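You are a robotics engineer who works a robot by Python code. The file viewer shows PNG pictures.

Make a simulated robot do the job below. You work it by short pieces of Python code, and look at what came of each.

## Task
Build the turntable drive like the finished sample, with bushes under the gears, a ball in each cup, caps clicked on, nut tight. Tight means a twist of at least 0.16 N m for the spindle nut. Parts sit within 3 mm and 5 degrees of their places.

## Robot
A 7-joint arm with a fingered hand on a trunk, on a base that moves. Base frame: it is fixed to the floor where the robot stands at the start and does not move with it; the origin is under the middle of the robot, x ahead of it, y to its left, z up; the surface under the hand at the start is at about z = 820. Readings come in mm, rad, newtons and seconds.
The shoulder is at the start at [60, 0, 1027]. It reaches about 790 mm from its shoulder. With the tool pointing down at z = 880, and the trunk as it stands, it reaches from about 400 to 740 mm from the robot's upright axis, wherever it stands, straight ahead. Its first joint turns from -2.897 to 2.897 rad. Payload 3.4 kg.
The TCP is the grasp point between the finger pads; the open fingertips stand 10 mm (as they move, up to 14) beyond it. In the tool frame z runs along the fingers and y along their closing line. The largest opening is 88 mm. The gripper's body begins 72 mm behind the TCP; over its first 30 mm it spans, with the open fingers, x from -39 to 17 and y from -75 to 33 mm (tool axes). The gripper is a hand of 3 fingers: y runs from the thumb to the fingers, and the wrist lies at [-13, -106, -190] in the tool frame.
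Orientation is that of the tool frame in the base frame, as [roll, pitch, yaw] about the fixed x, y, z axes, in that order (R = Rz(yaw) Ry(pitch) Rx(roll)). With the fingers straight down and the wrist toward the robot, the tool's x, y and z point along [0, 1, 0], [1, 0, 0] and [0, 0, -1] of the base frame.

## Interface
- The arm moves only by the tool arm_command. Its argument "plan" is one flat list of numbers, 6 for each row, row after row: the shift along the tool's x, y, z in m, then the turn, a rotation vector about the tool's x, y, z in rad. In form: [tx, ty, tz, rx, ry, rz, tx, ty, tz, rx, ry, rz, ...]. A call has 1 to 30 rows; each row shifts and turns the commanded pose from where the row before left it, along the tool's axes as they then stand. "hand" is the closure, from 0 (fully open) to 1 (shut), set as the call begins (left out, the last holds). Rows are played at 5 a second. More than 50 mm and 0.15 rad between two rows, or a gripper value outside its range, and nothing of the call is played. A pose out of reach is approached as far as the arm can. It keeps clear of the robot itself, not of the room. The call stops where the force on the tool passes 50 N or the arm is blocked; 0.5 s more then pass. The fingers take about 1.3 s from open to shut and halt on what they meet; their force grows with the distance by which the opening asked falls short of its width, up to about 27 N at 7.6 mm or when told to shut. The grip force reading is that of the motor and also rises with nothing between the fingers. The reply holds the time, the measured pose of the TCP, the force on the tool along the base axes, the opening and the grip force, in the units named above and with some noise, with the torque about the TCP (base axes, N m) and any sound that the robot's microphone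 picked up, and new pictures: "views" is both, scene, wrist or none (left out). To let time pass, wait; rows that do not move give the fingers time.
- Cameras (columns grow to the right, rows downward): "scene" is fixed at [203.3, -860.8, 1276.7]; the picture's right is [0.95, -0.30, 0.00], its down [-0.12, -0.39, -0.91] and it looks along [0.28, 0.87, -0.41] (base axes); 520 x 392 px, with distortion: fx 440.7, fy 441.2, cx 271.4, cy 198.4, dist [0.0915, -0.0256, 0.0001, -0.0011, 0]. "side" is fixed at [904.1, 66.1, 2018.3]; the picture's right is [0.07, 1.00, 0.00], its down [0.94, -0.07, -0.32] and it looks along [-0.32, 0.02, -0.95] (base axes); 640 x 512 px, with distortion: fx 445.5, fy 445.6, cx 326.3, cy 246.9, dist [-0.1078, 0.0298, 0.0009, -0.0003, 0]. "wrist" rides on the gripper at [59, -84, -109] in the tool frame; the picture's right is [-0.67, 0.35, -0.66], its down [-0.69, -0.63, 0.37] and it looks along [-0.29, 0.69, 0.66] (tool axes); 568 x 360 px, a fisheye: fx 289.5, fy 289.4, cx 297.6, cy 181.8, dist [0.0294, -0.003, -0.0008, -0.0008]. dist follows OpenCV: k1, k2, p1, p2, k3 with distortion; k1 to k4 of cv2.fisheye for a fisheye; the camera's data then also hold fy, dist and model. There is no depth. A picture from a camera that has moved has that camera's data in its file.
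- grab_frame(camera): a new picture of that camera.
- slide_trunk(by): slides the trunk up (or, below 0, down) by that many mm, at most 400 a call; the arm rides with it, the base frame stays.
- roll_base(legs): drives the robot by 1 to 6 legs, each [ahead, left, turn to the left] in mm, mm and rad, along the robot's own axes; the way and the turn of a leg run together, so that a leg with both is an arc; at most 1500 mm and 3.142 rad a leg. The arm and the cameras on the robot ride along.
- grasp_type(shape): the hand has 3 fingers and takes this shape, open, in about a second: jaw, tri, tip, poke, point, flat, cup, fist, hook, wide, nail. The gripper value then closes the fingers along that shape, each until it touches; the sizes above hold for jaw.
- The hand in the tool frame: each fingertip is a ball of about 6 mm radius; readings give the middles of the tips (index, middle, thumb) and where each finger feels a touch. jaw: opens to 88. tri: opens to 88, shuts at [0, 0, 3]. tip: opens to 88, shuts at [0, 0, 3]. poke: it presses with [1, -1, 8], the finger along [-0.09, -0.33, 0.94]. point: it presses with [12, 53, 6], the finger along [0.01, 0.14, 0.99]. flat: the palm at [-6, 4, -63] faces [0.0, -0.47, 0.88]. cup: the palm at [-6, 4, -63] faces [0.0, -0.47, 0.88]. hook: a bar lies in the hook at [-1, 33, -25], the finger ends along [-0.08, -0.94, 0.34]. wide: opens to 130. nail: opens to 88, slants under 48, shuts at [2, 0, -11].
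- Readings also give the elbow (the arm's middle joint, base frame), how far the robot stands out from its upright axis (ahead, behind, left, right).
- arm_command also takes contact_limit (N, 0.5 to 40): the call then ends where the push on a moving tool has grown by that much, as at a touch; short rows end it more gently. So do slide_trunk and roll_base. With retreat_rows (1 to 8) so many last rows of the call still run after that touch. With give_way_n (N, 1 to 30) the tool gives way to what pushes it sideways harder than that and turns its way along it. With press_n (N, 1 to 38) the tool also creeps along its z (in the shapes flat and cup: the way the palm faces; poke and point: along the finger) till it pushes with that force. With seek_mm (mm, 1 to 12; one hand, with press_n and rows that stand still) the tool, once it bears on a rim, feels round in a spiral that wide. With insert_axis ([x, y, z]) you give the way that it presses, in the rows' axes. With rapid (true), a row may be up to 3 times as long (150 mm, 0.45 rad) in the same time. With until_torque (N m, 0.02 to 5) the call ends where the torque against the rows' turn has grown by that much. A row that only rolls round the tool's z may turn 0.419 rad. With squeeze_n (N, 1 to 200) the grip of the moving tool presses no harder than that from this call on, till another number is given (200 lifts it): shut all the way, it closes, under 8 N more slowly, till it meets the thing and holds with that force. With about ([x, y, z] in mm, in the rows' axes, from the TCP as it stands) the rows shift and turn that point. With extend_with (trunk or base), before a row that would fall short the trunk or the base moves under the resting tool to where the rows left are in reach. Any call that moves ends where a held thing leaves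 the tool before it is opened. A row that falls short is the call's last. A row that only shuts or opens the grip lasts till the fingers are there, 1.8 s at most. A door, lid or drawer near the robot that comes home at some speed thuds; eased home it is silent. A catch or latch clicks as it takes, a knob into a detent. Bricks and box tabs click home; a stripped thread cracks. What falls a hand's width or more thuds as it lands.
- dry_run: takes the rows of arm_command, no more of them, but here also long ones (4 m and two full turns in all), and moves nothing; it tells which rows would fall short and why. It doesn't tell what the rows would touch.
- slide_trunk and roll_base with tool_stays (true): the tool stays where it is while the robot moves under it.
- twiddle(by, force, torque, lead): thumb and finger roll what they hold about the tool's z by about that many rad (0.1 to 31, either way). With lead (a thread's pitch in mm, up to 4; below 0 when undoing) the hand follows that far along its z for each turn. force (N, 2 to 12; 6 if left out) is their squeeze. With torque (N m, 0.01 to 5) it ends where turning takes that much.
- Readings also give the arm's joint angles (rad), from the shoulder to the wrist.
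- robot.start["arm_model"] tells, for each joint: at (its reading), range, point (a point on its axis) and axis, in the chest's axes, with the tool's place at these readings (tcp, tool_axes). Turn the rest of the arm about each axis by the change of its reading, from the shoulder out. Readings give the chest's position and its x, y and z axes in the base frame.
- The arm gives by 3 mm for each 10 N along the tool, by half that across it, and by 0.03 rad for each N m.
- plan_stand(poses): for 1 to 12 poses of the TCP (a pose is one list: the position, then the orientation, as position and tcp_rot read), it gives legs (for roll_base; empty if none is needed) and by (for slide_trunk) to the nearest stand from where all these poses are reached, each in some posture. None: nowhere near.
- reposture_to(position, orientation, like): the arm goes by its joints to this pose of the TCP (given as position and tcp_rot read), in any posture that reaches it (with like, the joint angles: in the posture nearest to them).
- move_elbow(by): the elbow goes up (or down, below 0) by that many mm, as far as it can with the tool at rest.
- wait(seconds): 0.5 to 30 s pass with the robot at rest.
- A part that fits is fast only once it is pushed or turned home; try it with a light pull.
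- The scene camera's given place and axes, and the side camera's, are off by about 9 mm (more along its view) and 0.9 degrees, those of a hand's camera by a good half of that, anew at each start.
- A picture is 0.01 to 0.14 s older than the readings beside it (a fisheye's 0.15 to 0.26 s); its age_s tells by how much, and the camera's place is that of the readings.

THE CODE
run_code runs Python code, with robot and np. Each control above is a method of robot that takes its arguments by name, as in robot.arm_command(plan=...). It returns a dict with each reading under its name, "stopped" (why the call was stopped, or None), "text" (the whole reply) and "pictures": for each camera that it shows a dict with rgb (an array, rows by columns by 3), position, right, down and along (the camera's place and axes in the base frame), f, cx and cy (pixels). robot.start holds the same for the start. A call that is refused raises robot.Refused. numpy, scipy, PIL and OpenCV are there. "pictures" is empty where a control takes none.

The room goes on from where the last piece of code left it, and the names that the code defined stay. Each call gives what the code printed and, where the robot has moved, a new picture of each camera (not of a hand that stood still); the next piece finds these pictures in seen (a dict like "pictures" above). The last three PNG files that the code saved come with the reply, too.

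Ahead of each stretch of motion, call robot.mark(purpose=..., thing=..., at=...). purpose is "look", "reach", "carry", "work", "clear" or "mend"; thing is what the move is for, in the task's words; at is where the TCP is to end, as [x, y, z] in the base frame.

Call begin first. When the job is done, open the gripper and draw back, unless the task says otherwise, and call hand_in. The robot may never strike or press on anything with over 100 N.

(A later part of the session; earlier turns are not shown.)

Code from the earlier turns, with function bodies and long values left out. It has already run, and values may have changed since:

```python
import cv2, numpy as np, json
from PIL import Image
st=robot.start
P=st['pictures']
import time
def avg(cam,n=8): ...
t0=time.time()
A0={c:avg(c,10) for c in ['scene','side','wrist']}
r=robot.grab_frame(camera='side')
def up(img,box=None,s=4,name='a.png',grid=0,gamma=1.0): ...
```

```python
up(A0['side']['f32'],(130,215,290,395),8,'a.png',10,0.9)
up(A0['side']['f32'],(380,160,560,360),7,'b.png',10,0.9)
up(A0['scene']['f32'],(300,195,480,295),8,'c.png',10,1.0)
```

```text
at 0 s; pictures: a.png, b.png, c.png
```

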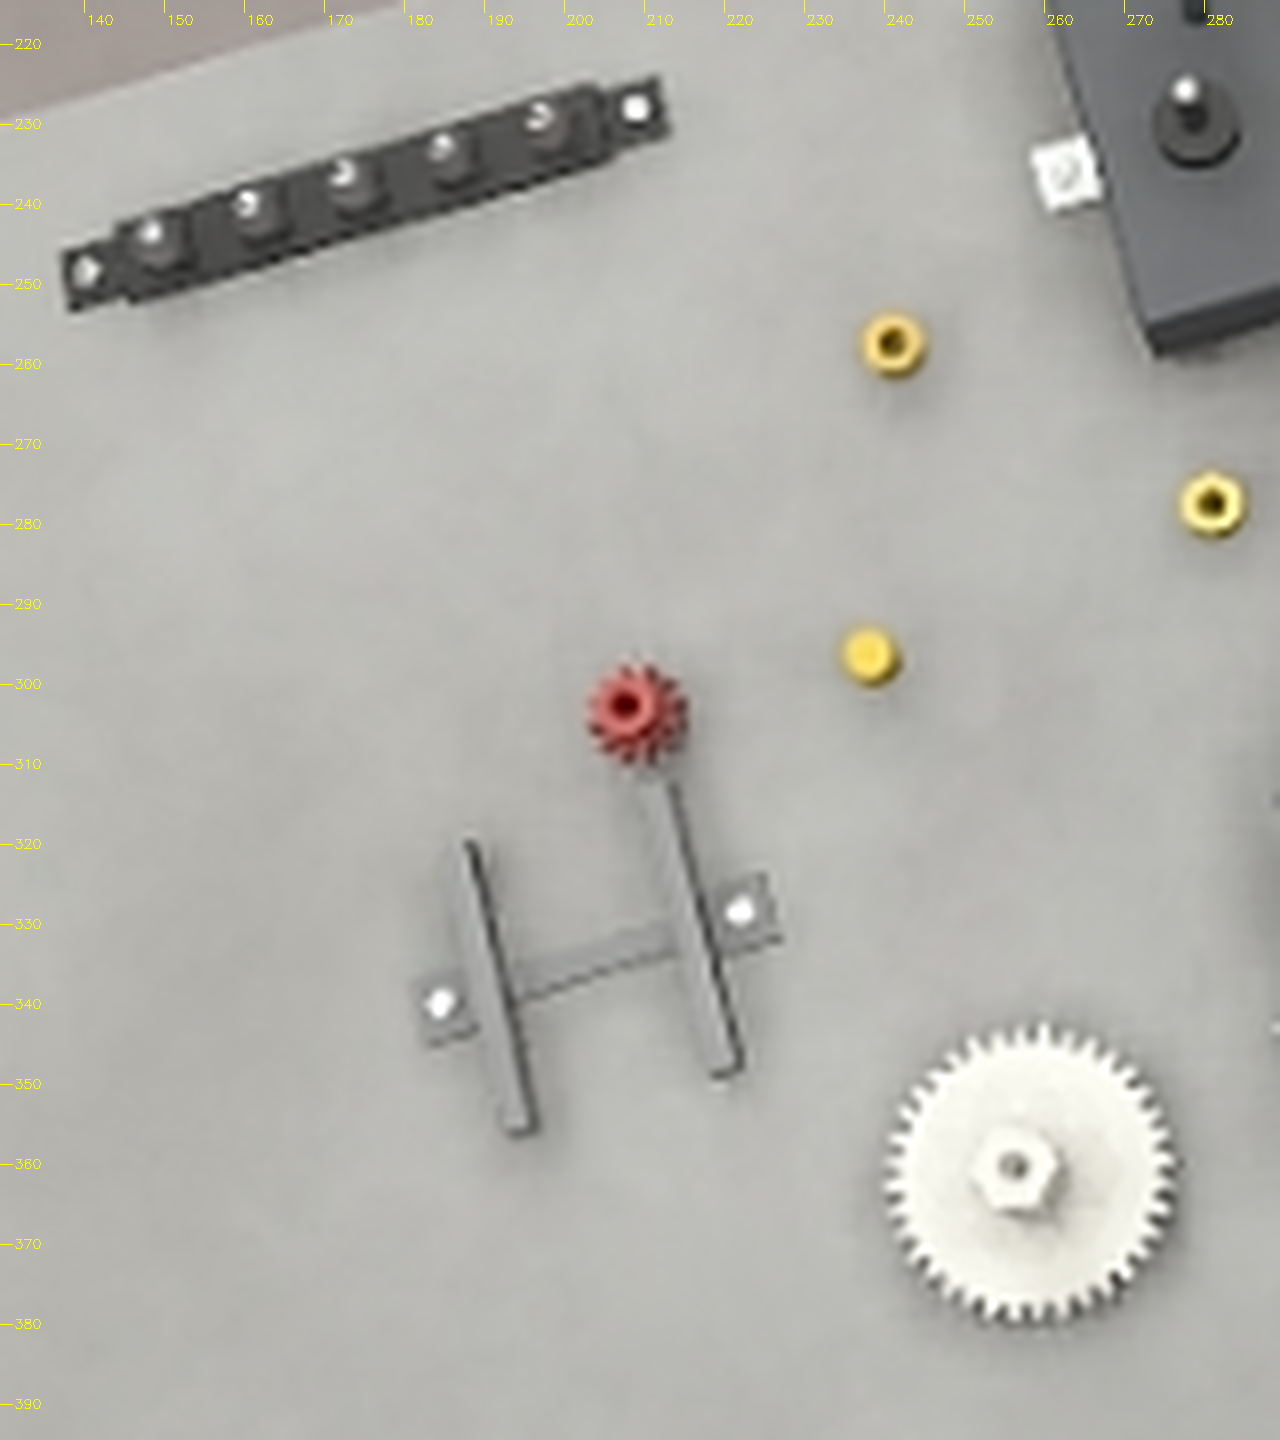

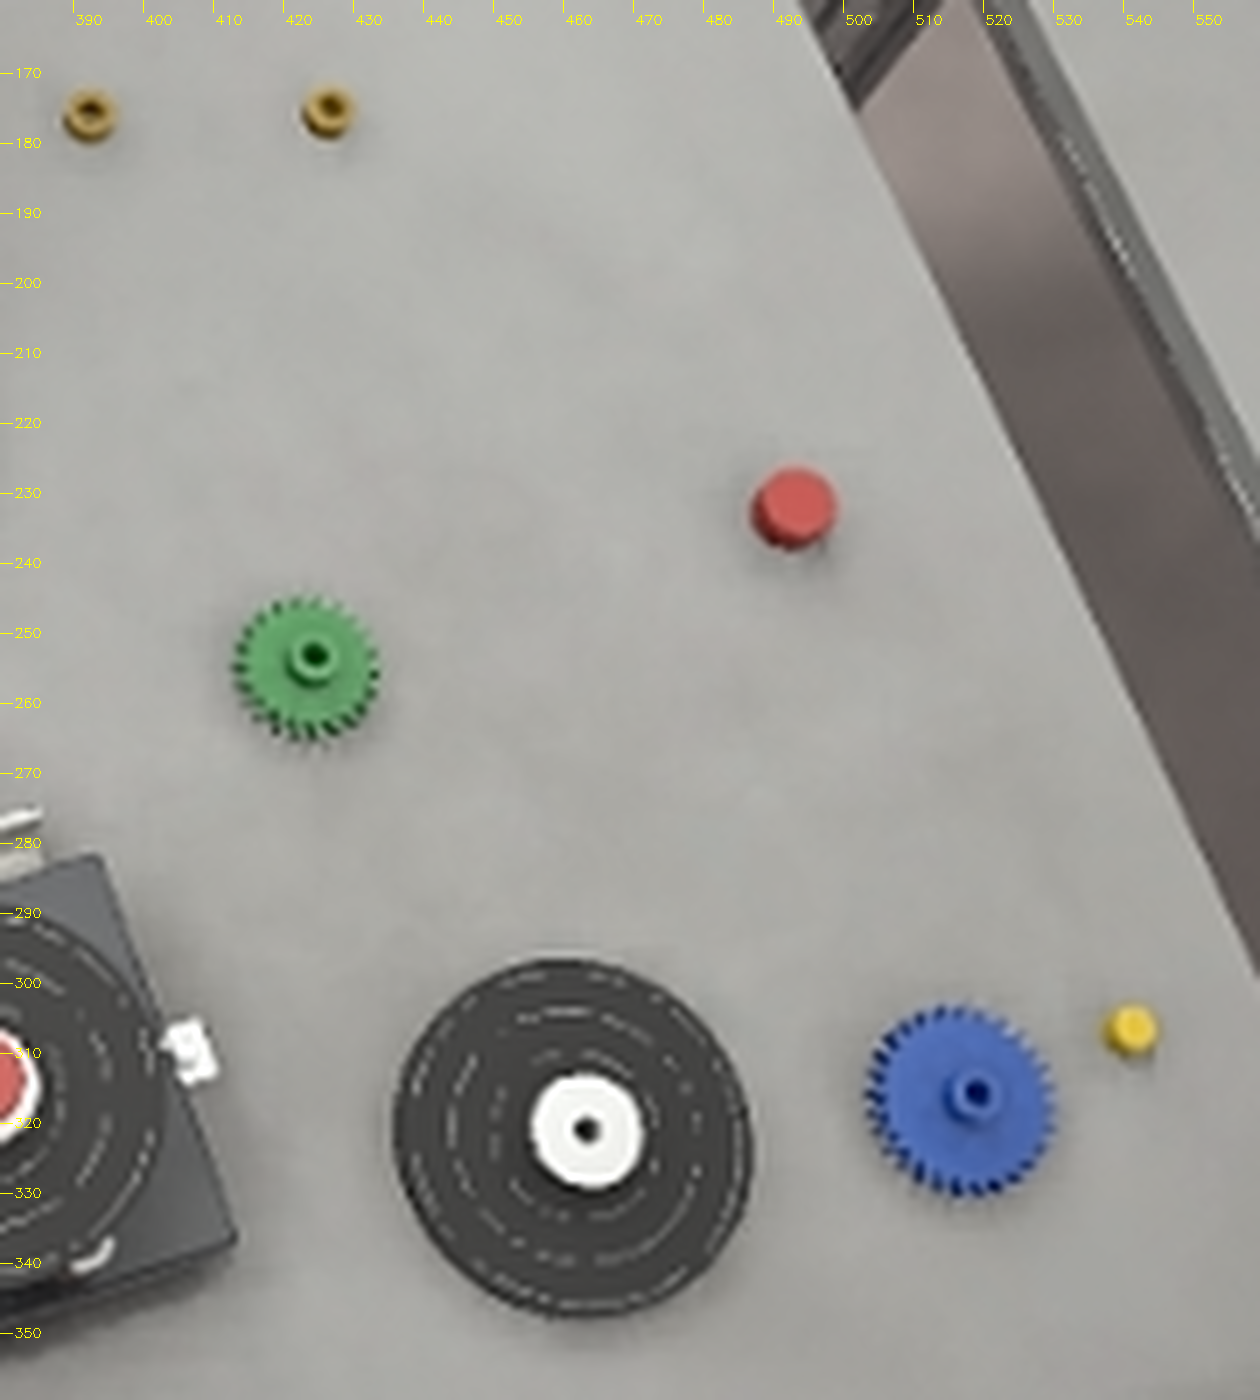

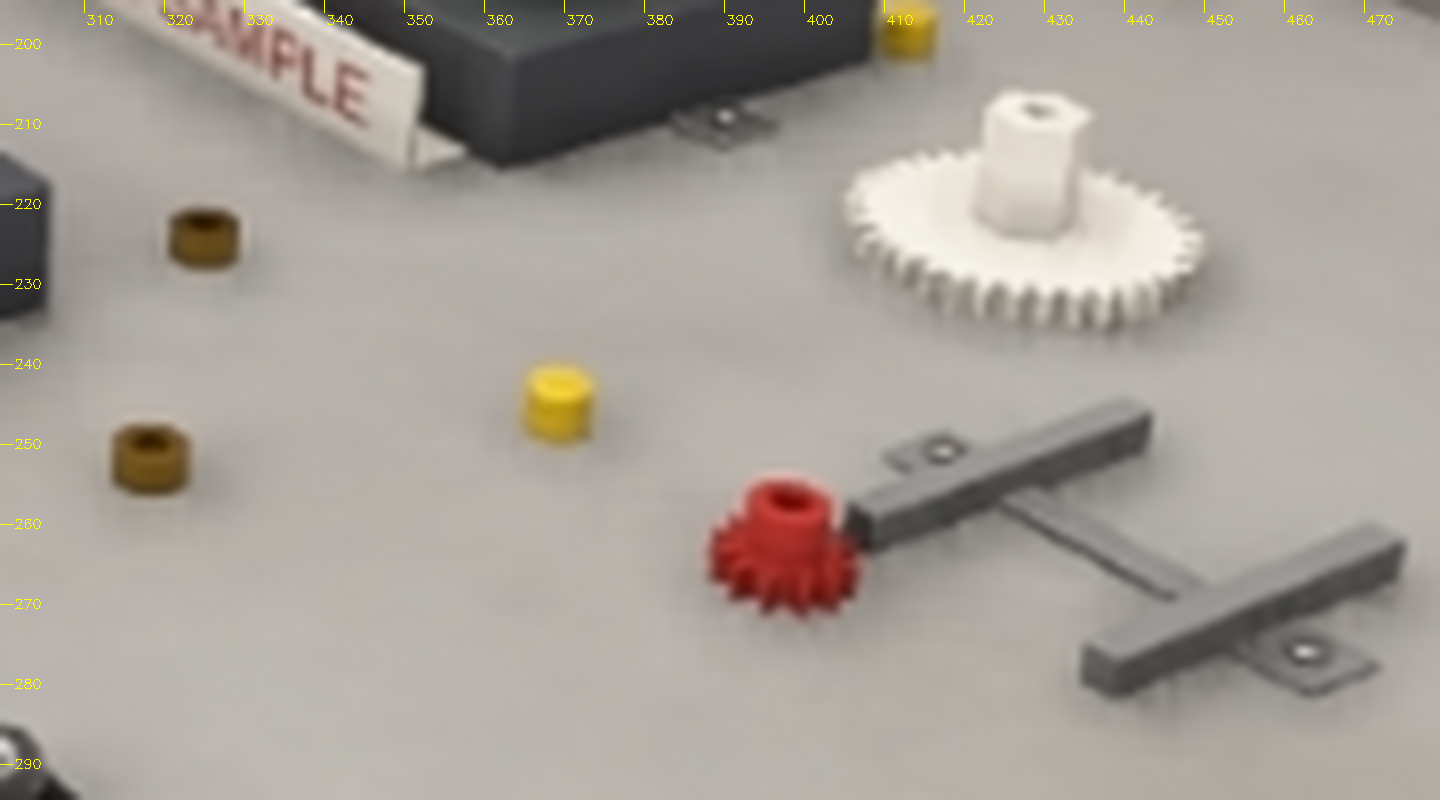

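```python
from scipy.spatial.transform import Rotation as Rot
from scipy.optimize import least_squares
def camR(c): 
    R=np.array([c['right'],c['down'],c['along']],float).T
    u,s,vt=np.linalg.svd(R); return u@vt
def proj(c,X,R=None,p=None):
    R=camR(c) if R is None else R; p=np.array(c['position'],float) if p is None else p
    Y=(np.atleast_2d(X)-p)@R
    d=c['dist']
    if c['model']=='fisheye':
        r=np.hypot(Y[:,0],Y[:,1])+1e-12; th=np.arctan2(r,Y[:,2])
        td=th*(1+d[0]*th**2+d[1]*th**4+d[2]*th**6+d[3]*th**8)
        x=Y[:,0]/r*td; y=Y[:,1]/r*td
    else:
        a=Y[:,0]/Y[:,2]; b=Y[:,1]/Y[:,2]; r2=a*a+b*b
        k=1+d[0]*r2+d[1]*r2**2+d[4]*r2**3
        x=a*k+2*d[2]*a*b+d[3]*(r2+2*a*a); y=b*k+d[2]*(r2+2*b*b)+2*d[3]*a*b
    return np.stack([c['f']*x+c['cx'],c['fy']*y+c['cy']],1)
def ray(c,uv):
    uv=np.atleast_2d(np.array(uv,float)); d=c['dist']
    x=(uv[:,0]-c['cx'])/c['f']; y=(uv[:,1]-c['cy'])/c['fy']
    if c['model']=='fisheye':
        td=np.hypot(x,y)+1e-12; th=td.copy()
        for i in range(12): th=td/(1+d[0]*th**2+d[1]*th**4+d[2]*th**6+d[3]*th**8)
        v=np.stack([np.sin(th)*x/td,np.sin(th)*y/td,np.cos(th)],1)
    else:
        a,b=x.copy(),y.copy()
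        for i in range(20):
            r2=a*a+b*b; k=1+d[0]*r2+d[1]*r2**2+d[4]*r2**3
            a,b=(x-2*d[2]*a*b-d[3]*(r2+2*a*a))/k,(y-d[2]*(r2+2*b*b)-2*d[3]*a*b)/k
        v=np.stack([a,b,np.ones_like(a)],1); v/=np.linalg.norm(v,axis=1)[:,None]
    return v@camR(c).T
def onz(c,uv,z):
    v=ray(c,uv); p=np.array(c['position'],float)
    out=p+v*((z-p[2])/v[:,2])[:,None]
    return out[0] if len(out)==1 else out
def tri(obs):
    A=np.zeros((3,3)); b=np.zeros(3)
    for c,uv in obs:
        v=ray(c,uv)[0]; M=np.eye(3)-np.outer(v,v); A+=M; b+=M@np.array(c['position'])
    return np.linalg.solve(A,b)
def U(x0,y0,s): return lambda X,Y:(x0+X/s-0.5,y0+Y/s-0.5)
O={'side':{},'scene':{},'wrist':{}}
u=U(250,165,10)
for k,v in dict(NR=(92,413),NL=(1056,132),FL=(1229,606),FR=(231,906),FRb=(246,948),FLb=(1219,655),pg=(282,464),po=(423,365),pb=(581,480),pr=(283,612),ps=(865,341),c1=(657,318),c2=(876,196),c3=(1078,339),c4=(1007,569),c5=(748,586),B2=(315,1129),scr=(132,716)).items(): O['side'][k]=u(*v)
u=U(280,270,10)
for k,v in dict(sNR=(96,445),sNL=(1142,118),sFL=(1339,668),sFR=(275,1022),kg=(323,547),ko=(476,430),kb=(651,564),kr=(328,718),kn=(972,438),K2=(305,1098),Go=(1105,1152),sscr=(146,762)).items(): O['side'][k]=u(*v)
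u=U(130,215,8)
for k,v in dict(B1=(892,342),K1=(868,653),Gr=(625,704),Gw=(1015,1166),h1=(741,910),h2=(441,1002),r1=(637,107),r2=(87,270)).items(): O['side'][k]=u(*v)
u=U(380,160,7)
for k,v in dict(B3=(91,111),B4=(331,107),N=(797,502),Gg=(315,655),Pl=(587,1129),Gb=(977,1092),K4=(1134,1027)).items(): O['side'][k]=u(*v)
O['side']['K3']=(90+702/3-.5,120+914/3-.5)
u=U(180,150,10)
for k,v in dict(NL=(95,396),NR=(646,856),FR=(1262,682),NLb=(105,525),NRb=(652,1016),FRb=(1257,836),pg=(737,533),po=(569,481),pb=(682,391),pr=(929,512),ps=(517,134),c1=(453,392),c2=(265,316),c3=(413,224),c4=(688,229),c5=(768,324),scr=(1005,930),Gg=(792,148)).items(): O['scene'][k]=u(*v)
u=U(280,125,10)
for k,v in dict(sNL=(145,430),sNR=(835,772),sFR=(1303,646),kg=(877,485),ko=(703,440),kb=(755,376),kr=(1033,468),kn=(567,150),K2=(1338,715),Go=(1016,422),sscr=(1107,845),Gb=(116,149)).items(): O['scene'][k]=u(*v)
u=U(300,195,8)
for k,v in dict(B2=(204,221),B1=(150,441),K1=(560,383),Gr=(790,498),Gw=(1038,110),h1=(942,451),h2=(1305,651)).items(): O['scene'][k]=u(*v)
u=U(150,120,4)
for k,v in dict(B3=(114,259),B4=(102,210),N=(308,115),K4=(517,69),K3=(1179,271),r1=(562,665),r2=(890,959)).items(): O['scene'][k]=u(*v)
u=U(0,40,6)
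for k,v in dict(FL=(77,98),FR=(882,680),NR=(573,1200),NRb=(568,1230),pg=(517,828),po=(303,772),pb=(317,532),pr=(659,705),ps=(57,232),c1=(87,598),c5=(323,338),c4=(176,156),B2=(938,569),B1=(1072,981),scr=(759,982)).items(): O['wrist'][k]=u(*v)
u=U(60,0,8)
for k,v in dict(sNL=(148,85),sNR=(1047,717),sFR=(1291,431),kg=(1066,378),ko=(886,300),kb=(880,155),kr=(1172,335),sscr=(1162,666),K3=(1396,298)).items(): O['wrist'][k]=u(*v)
u=U(0,0,3.5)
for k,v in dict(K1=(764,580),Gr=(895,662),Gw=(884,340),r1=(661,1005),Gg=(78,10)).items(): O['wrist'][k]=u(*v)
names=sorted({k for c in O for k in O[c] if sum(k in O[d] for d in O)>=2})
X0=np.array([tri([(A0[c],O[c][k]) for c in O if k in O[c]]) for k in names])
cams=['side','scene','wrist']; sig={'side':(6,0.009),'scene':(6,0.009),'wrist':(3,0.005)}
def adj(c,x):
    q=dict(c); R=Rot.from_rotvec(x[3:6]).as_matrix()@camR(c)
    q['position']=np.array(c['position'])+x[:3]; q['right'],q['down'],q['along']=R.T; return q
def res(x):
    X=x[18:].reshape(-1,3); r=[]
    for i,c in enumerate(cams):
        q=adj(A0[c],x[6*i:6*i+6]); ks=[j for j,k in enumerate(names) if k in O[c]]
        r.append(((proj(q,X[ks])-np.array([O[c][names[j]] for j in ks]))/0.3).ravel())
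        r.append(x[6*i:6*i+3]/sig[c][0]); r.append(x[6*i+3:6*i+6]/sig[c][1])
    ix=names.index
    for grp in (['NR','NL','FL','FR','sNR','sNL','sFR'],['c1','c2','c3','c4','c5'],['B1','B2','B3','B4'],['K1','K2','K3','K4'],['FRb','NRb'],['pg','po','pb','pr'],['kg','ko','kb','kr'],['Gg','Go','Gb','Gr']):
        z=X[[ix(k) for k in grp],2]; r.append((z-z.mean())/0.3)
    return np.concatenate(r)
s=least_squares(res,np.r_[np.zeros(18),X0.ravel()],loss='soft_l1',x_scale=np.r_[np.tile([1,1,1,.002,.002,.002],3),np.ones(X0.size)])
np.set_printoptions(precision=2,suppress=True,linewidth=160)
print(s.cost); print(s.x[:18].reshape(3,6)*[1,1,1,57.3,57.3,57.3])
W=dict(zip(names,s.x[18:].reshape(-1,3)))
C0={c:adj(A0[c],s.x[6*i:6*i+6]) for i,c in enumerate(cams)}
for k in names: print(k,W[k],[np.round(proj(C0[c],W[k])[0]-O[c][k],1).tolist() for c in cams if k in O[c]])
```

```text
30.678657502427416
[[ 0.63  2.42 -2.09 -0.37 -0.87  0.19]
 [-2.43 -0.51  1.07  0.51 -0.32 -0.43]
 [ 0.41 -0.44  0.23  0.18 -0.56  0.06]]
B1 [ 534.84 -151.42  829.46] [[0.1, -0.1], [-0.1, 0.1], [0.1, -0.0]]
B2 [600.1  -41.71 829.47] [[0.1, -0.1], [-0.0, 0.1], [0.1, -0.0]]
B3 [312.06 298.85 829.45] [[-0.0, 0.0], [-0.0, -0.0]]
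B4 [316.49 401.54 829.44] [[-0.0, -0.0], [0.0, -0.1]]
FL [476.89 220.41 857.82] [[0.4, 0.4], [-0.0, 0.4]]
FR [544.08 -60.55 857.74] [[-0.2, 0.2], [0.1, 0.1], [-0.2, -0.0]]
FRb [544.23 -60.49 820.26] [[-0.0, -0.1], [0.1, -0.1]]
Gb [754.3  591.83 841.94] [[-0.1, 0.1], [-0.1, -0.3]]
Gg [561.75 357.81 842.  ] [[0.0, -0.0], [-0.1, 0.1], [0.1, -0.0]]
Go [903.65 224.71 841.99] [[0.0, -0.1], [0.1, 0.0]]
Gr [ 659.96 -241.46  842.03] [[-0.1, 0.0], [0.1, -0.0], [-0.2, 0.1]]
Gw [ 821.23 -110.15  863.62] [[-0.1, 0.0], [0.1, -0.1], [-0.2, -0.0]]
K1 [ 645.85 -160.05  832.48] [[0.2, 0.1], [-0.1, -0.1], [0.2, 0.2]]
K2 [875.84  22.07 832.54] [[0.0, 0.0], [-0.0, 0.1]]
K3 [988.34  49.28 832.5 ] [[-0.1, 0.1], [-0.4, -0.0], [0.2, 0.0]]
K4 [732.81 664.8  832.55] [[0.0, -0.0], [0.1, 0.2]]
N [509.6  566.16 837.39] [[-0.0, 0.0], [-0.0, -0.0]]
NL [326.81 184.32 857.67] [[-0.0, 0.1], [-0.1, -0.1]]
NR [394.15 -96.06 857.61] [[-0.3, -0.3], [-0.6, 0.0], [0.2, -0.4]]
NRb [395.19 -96.62 820.37] [[-0.3, 0.2], [0.1, -0.2]]
c1 [394.01  66.15 895.51] [[-0.0, -0.2], [0.1, 0.1], [-0.0, -0.0]]
c2 [361.79 128.92 895.47] [[-0.0, 0.0], [-0.0, -0.1]]
c3 [409.03 181.05 895.51] [[-0.0, 0.1], [-0.1, 0.0]]
c4 [474.29 155.55 895.44] [[-0.1, -0.2], [-0.0, 0.2], [0.0, -0.2]]
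c5 [474.97  86.03 895.52] [[0.0, 0.0], [-0.0, 0.1], [0.0, -0.0]]
h1 [ 728.74 -206.36  823.41] [[-0.0, 0.0], [-0.0, -0.0]]
h2 [ 753.16 -307.83  823.18] [[0.1, -0.2], [0.1, 0.0]]
kb [754.61 118.18 905.29] [[0.0, -0.0], [-0.1, 0.3], [0.1, -0.1]]
kg [744.82  37.35 905.22] [[0.1, -0.0], [-0.1, -0.1], [0.2, 0.1]]
kn [735.5  195.94 947.93] [[0.0, -0.1], [0.1, 0.0]]
ko [718.24  77.25 905.33] [[0.1, 0.0], [-0.1, 0.3], [0.1, -0.0]]
kr [787.    35.93 905.2 ] [[0.1, -0.0], [-0.2, -0.0], [0.3, -0.0]]
pb [442.49  43.05 899.12] [[0.1, -0.0], [0.2, -0.0], [-0.1, 0.1]]
pg [432.1  -38.27 899.13] [[-0.1, 0.0], [0.2, 0.1], [-0.1, -0.0]]
po [405.7    1.54 899.07] [[0.0, 0.0], [0.3, -0.3], [-0.1, 0.1]]
pr [475.15 -38.78 899.1 ] [[0.1, 0.0], [0.3, -0.2], [-0.1, 0.2]]
ps [423.56 120.58 937.29] [[-0.0, -0.1], [0.1, 0.1], [-0.0, -0.1]]
r1 [ 438.86 -244.62  824.27] [[-0.0, 0.0], [-0.3, 0.1], [0.2, -0.1]]
r2 [ 486.99 -444.56  824.4 ] [[-0.1, 0.1], [-0.1, -0.0]]
sFR [857.38  15.25 857.63] [[-0.5, 0.1], [0.0, -0.3], [-0.4, -0.0]]
sNL [639.29 259.64 857.62] [[-0.4, 0.1], [0.2, -0.3], [-0.4, -0.1]]
sNR [707.34 -19.96 857.69] [[0.8, -0.1], [0.4, -0.3], [-0.0, 0.7]]
scr [474.59 -90.5  824.01] [[-0.1, -0.0], [0.1, 0.0], [-0.1, -0.0]]
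sscr [786.6  -15.15 824.55] [[0.0, -0.1], [0.1, 0.1], [0.0, -0.1]]
at 0 s; pictures: none, as the robot has not moved
```

```python
up(A0['scene']['f32'],(0,60,260,392),4,'a.png',20,0.7)
up(A0['side']['f32'],(220,0,400,220),6,'b.png',10,0.7)
for uv in [(100,239),(479.3,131),(582,352.5),(145.5,499.5)]:
    print(onz(C0['side'],uv,820))
print('platter',onz(C0['side'],O['side']['Pl'],845))
for k in ['B1','B2','B3','B4','Gr','Gg','Go','Gb','Gw','K1','K2','K3','K4','N']:
    p=W[k]; a=np.arctan2(p[1],p[0]-60)
    try:
        r=robot.plan_stand(poses=[[p[0],p[1],p[2],np.pi,0,np.pi/2+0.235]])
        print(k,r['text'])
    except Exception as e: print(k,e)
```

```text
[ 447.84 -570.95  820.  ]
[168.84 593.91 820.  ]
[865.89 760.14 820.  ]
[1146.11 -405.47  820.  ]
platter [756.42 436.25 845.  ]
B1 legs: []
by: 0.0
B2 legs: []
by: 0.0
B3 legs: []
by: 0.0
B4 legs: []
by: 0.0
Gr legs: [[75.0, -150.0, 0.0]]
by: 0.0
Gg legs: [[0.0, 150.0, 0.0]]
by: 0.0
Go legs: [[300.0, 75.0, 0.0], [0.0, 0.0, 0.262]]
by: -200.0
Gb legs: [[300.0, 225.0, 0.0], [0.0, 0.0, 0.524]]
by: -200.0
Gw legs: [[300.0, -75.0, 0.0]]
by: -200.0
K1 legs: [[75.0, -75.0, 0.0]]
by: 0.0
K2 legs: [[300.0, -75.0, 0.0]]
by: -200.0
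K3 legs: [[375.0, -75.0, 0.0], [0.0, 0.0, 0.524]]
by: -200.0
K4 legs: [[300.0, 225.0, 0.0], [0.0, 0.0, 0.524]]
by: -200.0
N legs: [[0.0, 225.0, 0.0]]
by: 0.0
at 0 s; pictures: scene, wrist, side, a.png, b.png
```

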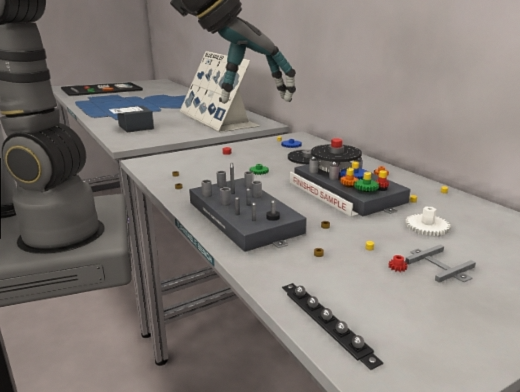

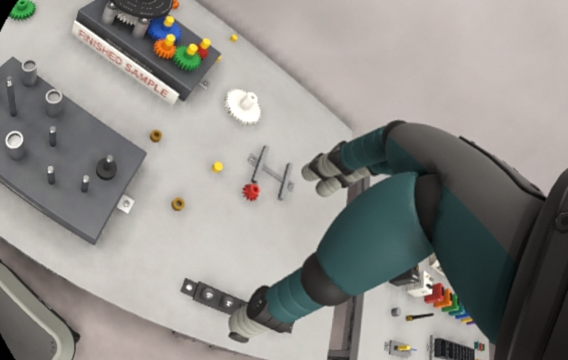

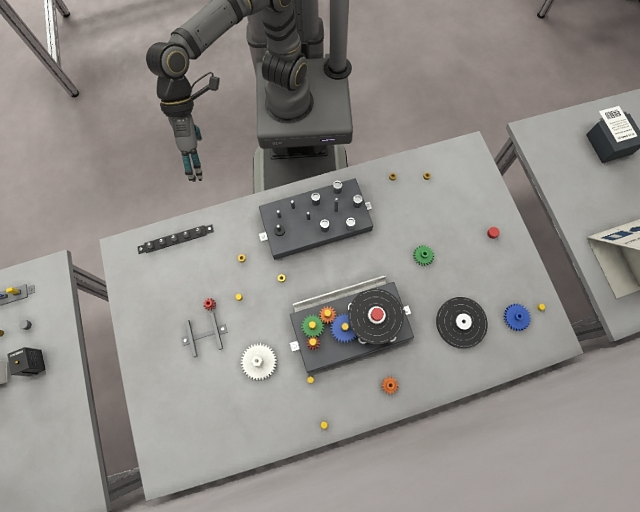

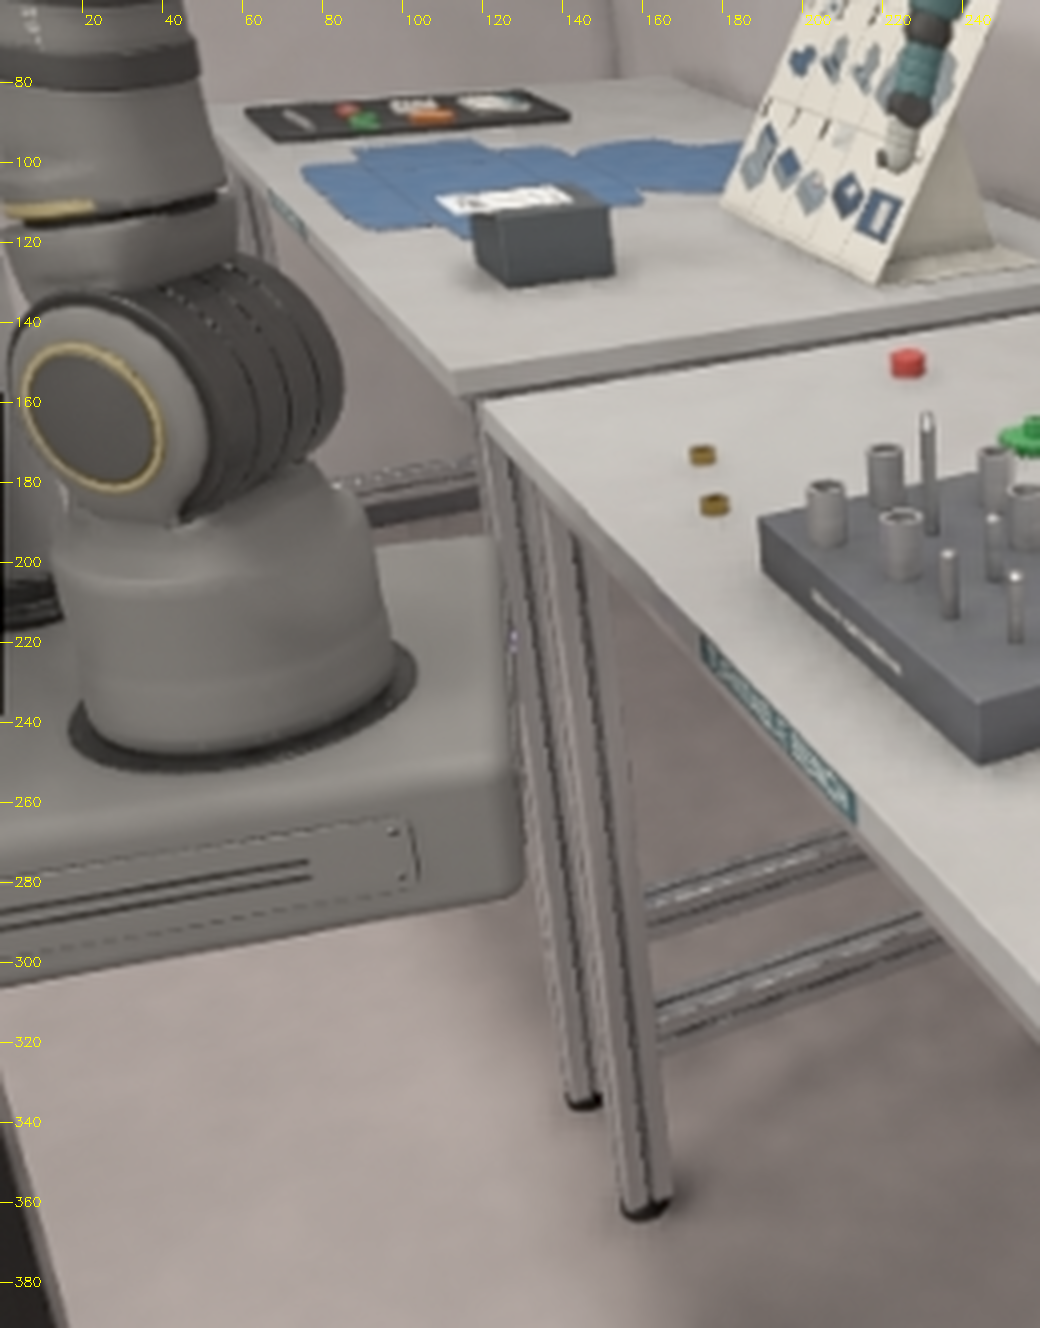

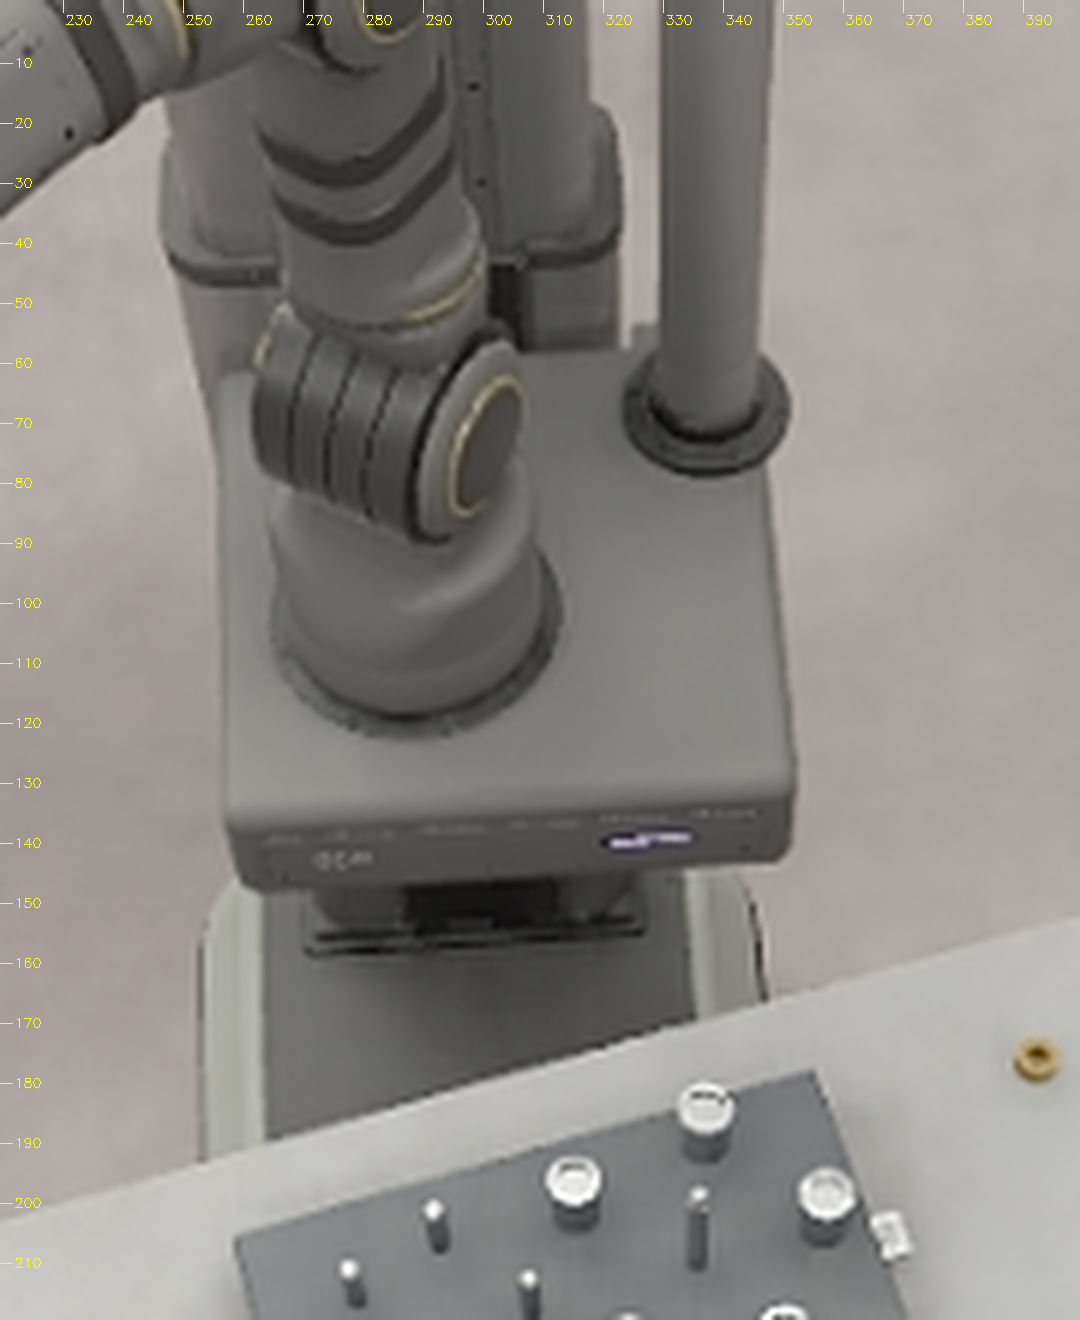

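```python
us=U(220,0,6); uc=U(0,60,4)
def T2(a,b):
    X=tri([(C0['side'],us(*a)),(C0['scene'],uc(*b))]); 
    print(X, proj(C0['side'],X)[0]-us(*a), proj(C0['scene'],X)[0]-uc(*b))
T2((228,822),(505,768)); T2((245,892),(512,892))
T2((650,838),(514,641))
for uv in [(228,822),(795,790),(225,378),(630,345),(707,412)]: print('top',onz(C0['side'],us(*uv),874))
for z in (300,400,500,600,700,780): print(z,onz(C0['side'],us(305,955),z),onz(C0['side'],us(645,932),z))
for z in (100,200,300): print(z,onz(C0['side'],us(200,1100),z),onz(C0['side'],us(765,990),z))
print('leg',onz(C0['scene'],uc(647,1212),0),onz(C0['scene'],uc(583,1103),0))
up(A0['wrist']['f32'],(0,230,200,360),6,'a.png',20,0.7)
AM=robot.start['arm_model']
def fk(q,full=False):
    T=np.eye(4); pts=[]; axs=[]
    for i in range(7):
        a=np.array(AM['axis'][i]); a=a/np.linalg.norm(a); p=np.array(AM['point'][i])
        pts.append(T[:3,:3]@p+T[:3,3]); axs.append(T[:3,:3]@a)
        R=Rot.from_rotvec(a*(q[i]-AM['at'][i])).as_matrix(); M=np.eye(4); M[:3,:3]=R; M[:3,3]=p-R@p
        T=T@M
    P=T[:3,:3]@np.array(AM['tcp'])+T[:3,3]; R=T[:3,:3]@np.array(AM['tool_axes']).T
    return (P,R,np.array(pts),np.array(axs)) if full else (P,R)
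P,R,pts,axs=fk(np.zeros(7),True); print(P,R); print(pts); print(axs)
```

```text
[170.06 -95.05 860.6 ] [-0.01  0.06] [-0.09 -0.04]
[167.57 -95.78 792.89] [ 0.12 -0.69] [1.1  0.44]
[175.41 115.71 827.21] [-0.05  0.29] [-0.37 -0.17]
top [178.38 -93.13 874.  ]
top [180.65 187.49 874.  ]
top [-97.51 -92.01 874.  ]
top [-102.4   124.39  874.  ]
top [-54.76 161.91 874.  ]
300 [ -70.12 -119.69  300.  ] [-70.95 127.91 300.  ]
400 [ -13.31 -108.73  400.  ] [-14.1  124.45 400.  ]
500 [ 43.49 -97.76 500.  ] [ 42.75 120.99 500.  ]
600 [100.29 -86.79 600.  ] [ 99.6  117.52 600.  ]
700 [157.09 -75.83 700.  ] [156.45 114.06 700.  ]
780 [202.53 -67.05 780.  ] [201.93 111.3  780.  ]
100 [ -59.52 -228.47  100.  ] [-125.03  227.58  100.  ]
200 [  -9.2  -212.97  200.  ] [-71.29 219.28 200.  ]
300 [  41.12 -197.47  300.  ] [-17.55 210.98 300.  ]
leg [218.31 553.77   0.  ] [168.67 733.25   0.  ]
[ 90.9   12.13 786.66] [[-0.  -0.8  0.6]
 [ 1.  -0.  -0. ]
 [ 0.   0.6  0.8]]
[[  60.5    -0.3  -153.2 ]
 [  60.57   -0.3     0.3 ]
 [  60.63   -0.27   78.39]
 [  95.01   -0.34  260.68]
 [  60.85   -0.38  360.08]
 [  60.97   -0.46  571.38]
 [  61.12   -0.47  641.3 ]]
[[-0.  0. -1.]
 [-0.  1.  0.]
 [ 0. -0.  1.]
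 [-0.  1.  0.]
 [ 0. -0.  1.]
 [-0.  1.  0.]
 [ 0. -0.  1.]]
at 0 s; pictures: a.png
```

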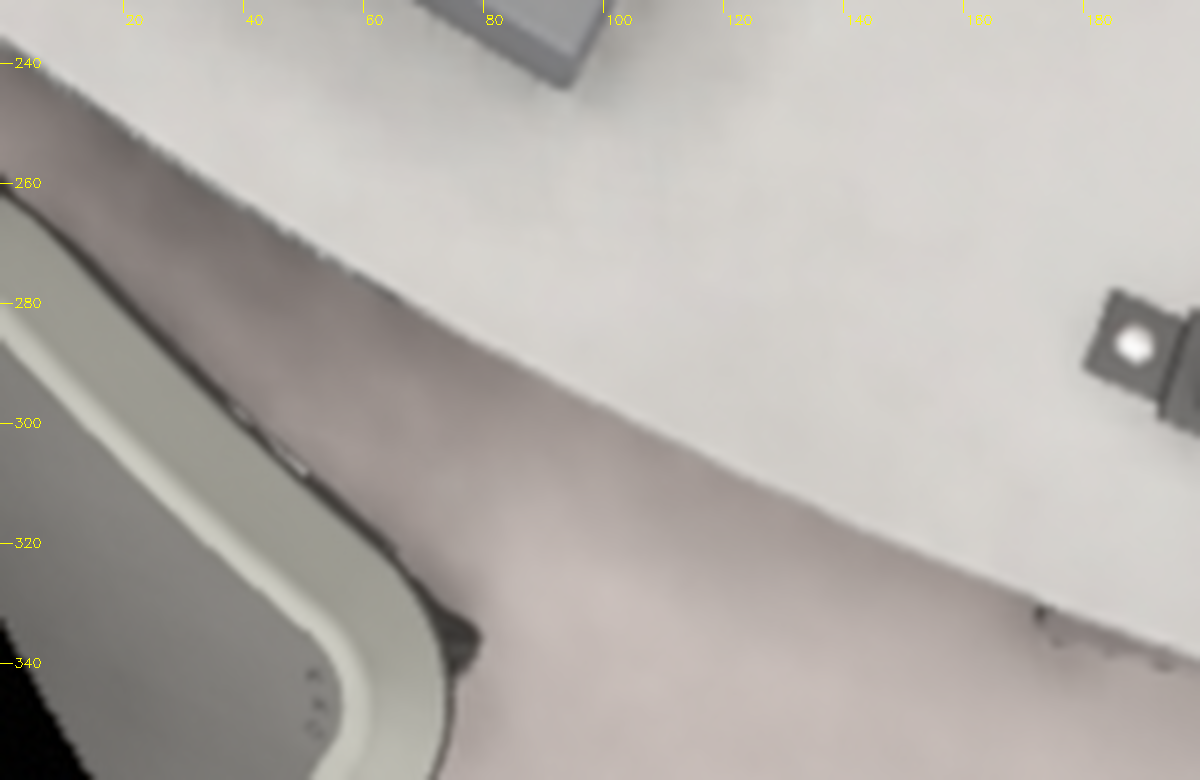

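```python
up(A0['side']['f32'],(135,20,255,195),7,'a.png',10,0.7)
up(A0['scene']['f32'],(150,0,320,115),8,'b.png',10,0.7)
uw=U(0,230,6)
for z in (120,200,260):
    print(z,[onz(C0['wrist'],uw(*p),z)[:2].round().tolist() for p in [(0,185),(200,380),(380,540),(440,620),(452,700),(435,775)]])
for z in (120,200,260):
    print(z,[onz(C0['side'],us(*p),z)[:2].round().tolist() for p in [(200,950),(200,1150),(750,920),(768,995)]])
R0=Rot.from_euler('xyz',robot.start['tcp_rot']).as_matrix(); P0=np.array(robot.start['position'])
for c in ['side','scene','wrist']:
    print(c,proj(C0[c],[P0+R0@np.array(t) for t in robot.start['fingertips']]+[P0+R0@np.array([59,-84,-109]),P0]).round(1).tolist())
up(A0['wrist']['f32'],(200,120,440,360),5,'c.png',10,0.7)
print(robot.start['text'])
```

```text
120 [[233.0, 181.0], [239.0, 19.0], [241.0, -117.0], [226.0, -171.0], [192.0, -202.0], [148.0, -218.0]]
200 [[238.0, 159.0], [244.0, 8.0], [246.0, -118.0], [232.0, -168.0], [200.0, -197.0], [160.0, -212.0]]
260 [[243.0, 143.0], [248.0, 0.0], [249.0, -119.0], [237.0, -166.0], [207.0, -194.0], [168.0, -207.0]]
120 [[-183.0, -224.0], [-6.0, -226.0], [-178.0, 219.0], [-110.0, 228.0]]
200 [[-138.0, -212.0], [32.0, -213.0], [-133.0, 213.0], [-67.0, 221.0]]
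260 [[-103.0, -202.0], [61.0, -204.0], [-98.0, 208.0], [-35.0, 216.0]]
side [[199.2, 177.7], [192.8, 178.9], [197.8, 138.8], [212.7, 94.1], [197.3, 157.9]]
scene [[284.7, 95.0], [288.6, 96.9], [225.6, 98.5], [191.4, 18.1], [256.6, 96.2]]
wrist [[310.5, 170.0], [325.2, 184.6], [248.3, 318.5], [223.1, -236.1], [290.0, 232.5]]
t: 0.0
position: [397.7, -189.2, 1150.0]
tcp_rot: [-3.14, -0.001, 1.57]
wrist_force: [0.4, -1.1, 0.2]
torque: [0.0, -0.03, 0.0]
finger_gap: 87.7
grip_force: 0.2
shape: jaw
fingertips: [[5.4, 48.6, 1.6], [-9.0, 50.1, 2.2], [-0.9, -49.7, 0.8]]
joint angles: [0.565, -0.134, -0.136, 1.653, 0.424, 1.14, -0.789]
elbow: [55.3, -2.8, 1290.3]
trunk travel left (down, up): [-500.0, 90.0]
robot x, y, heading: [2.6, -0.9, -0.004]
stands out: [461.0, 245.0, 239.0, 252.0]
chest position: [-1.0, -0.2, 1026.9]
chest axes: [[1.0, 0.0, 0.0006], [0.0, 1.0, -0.0003], [-0.0006, 0.0003, 1.0]]
at 0 s; pictures: a.png, b.png, c.png
```

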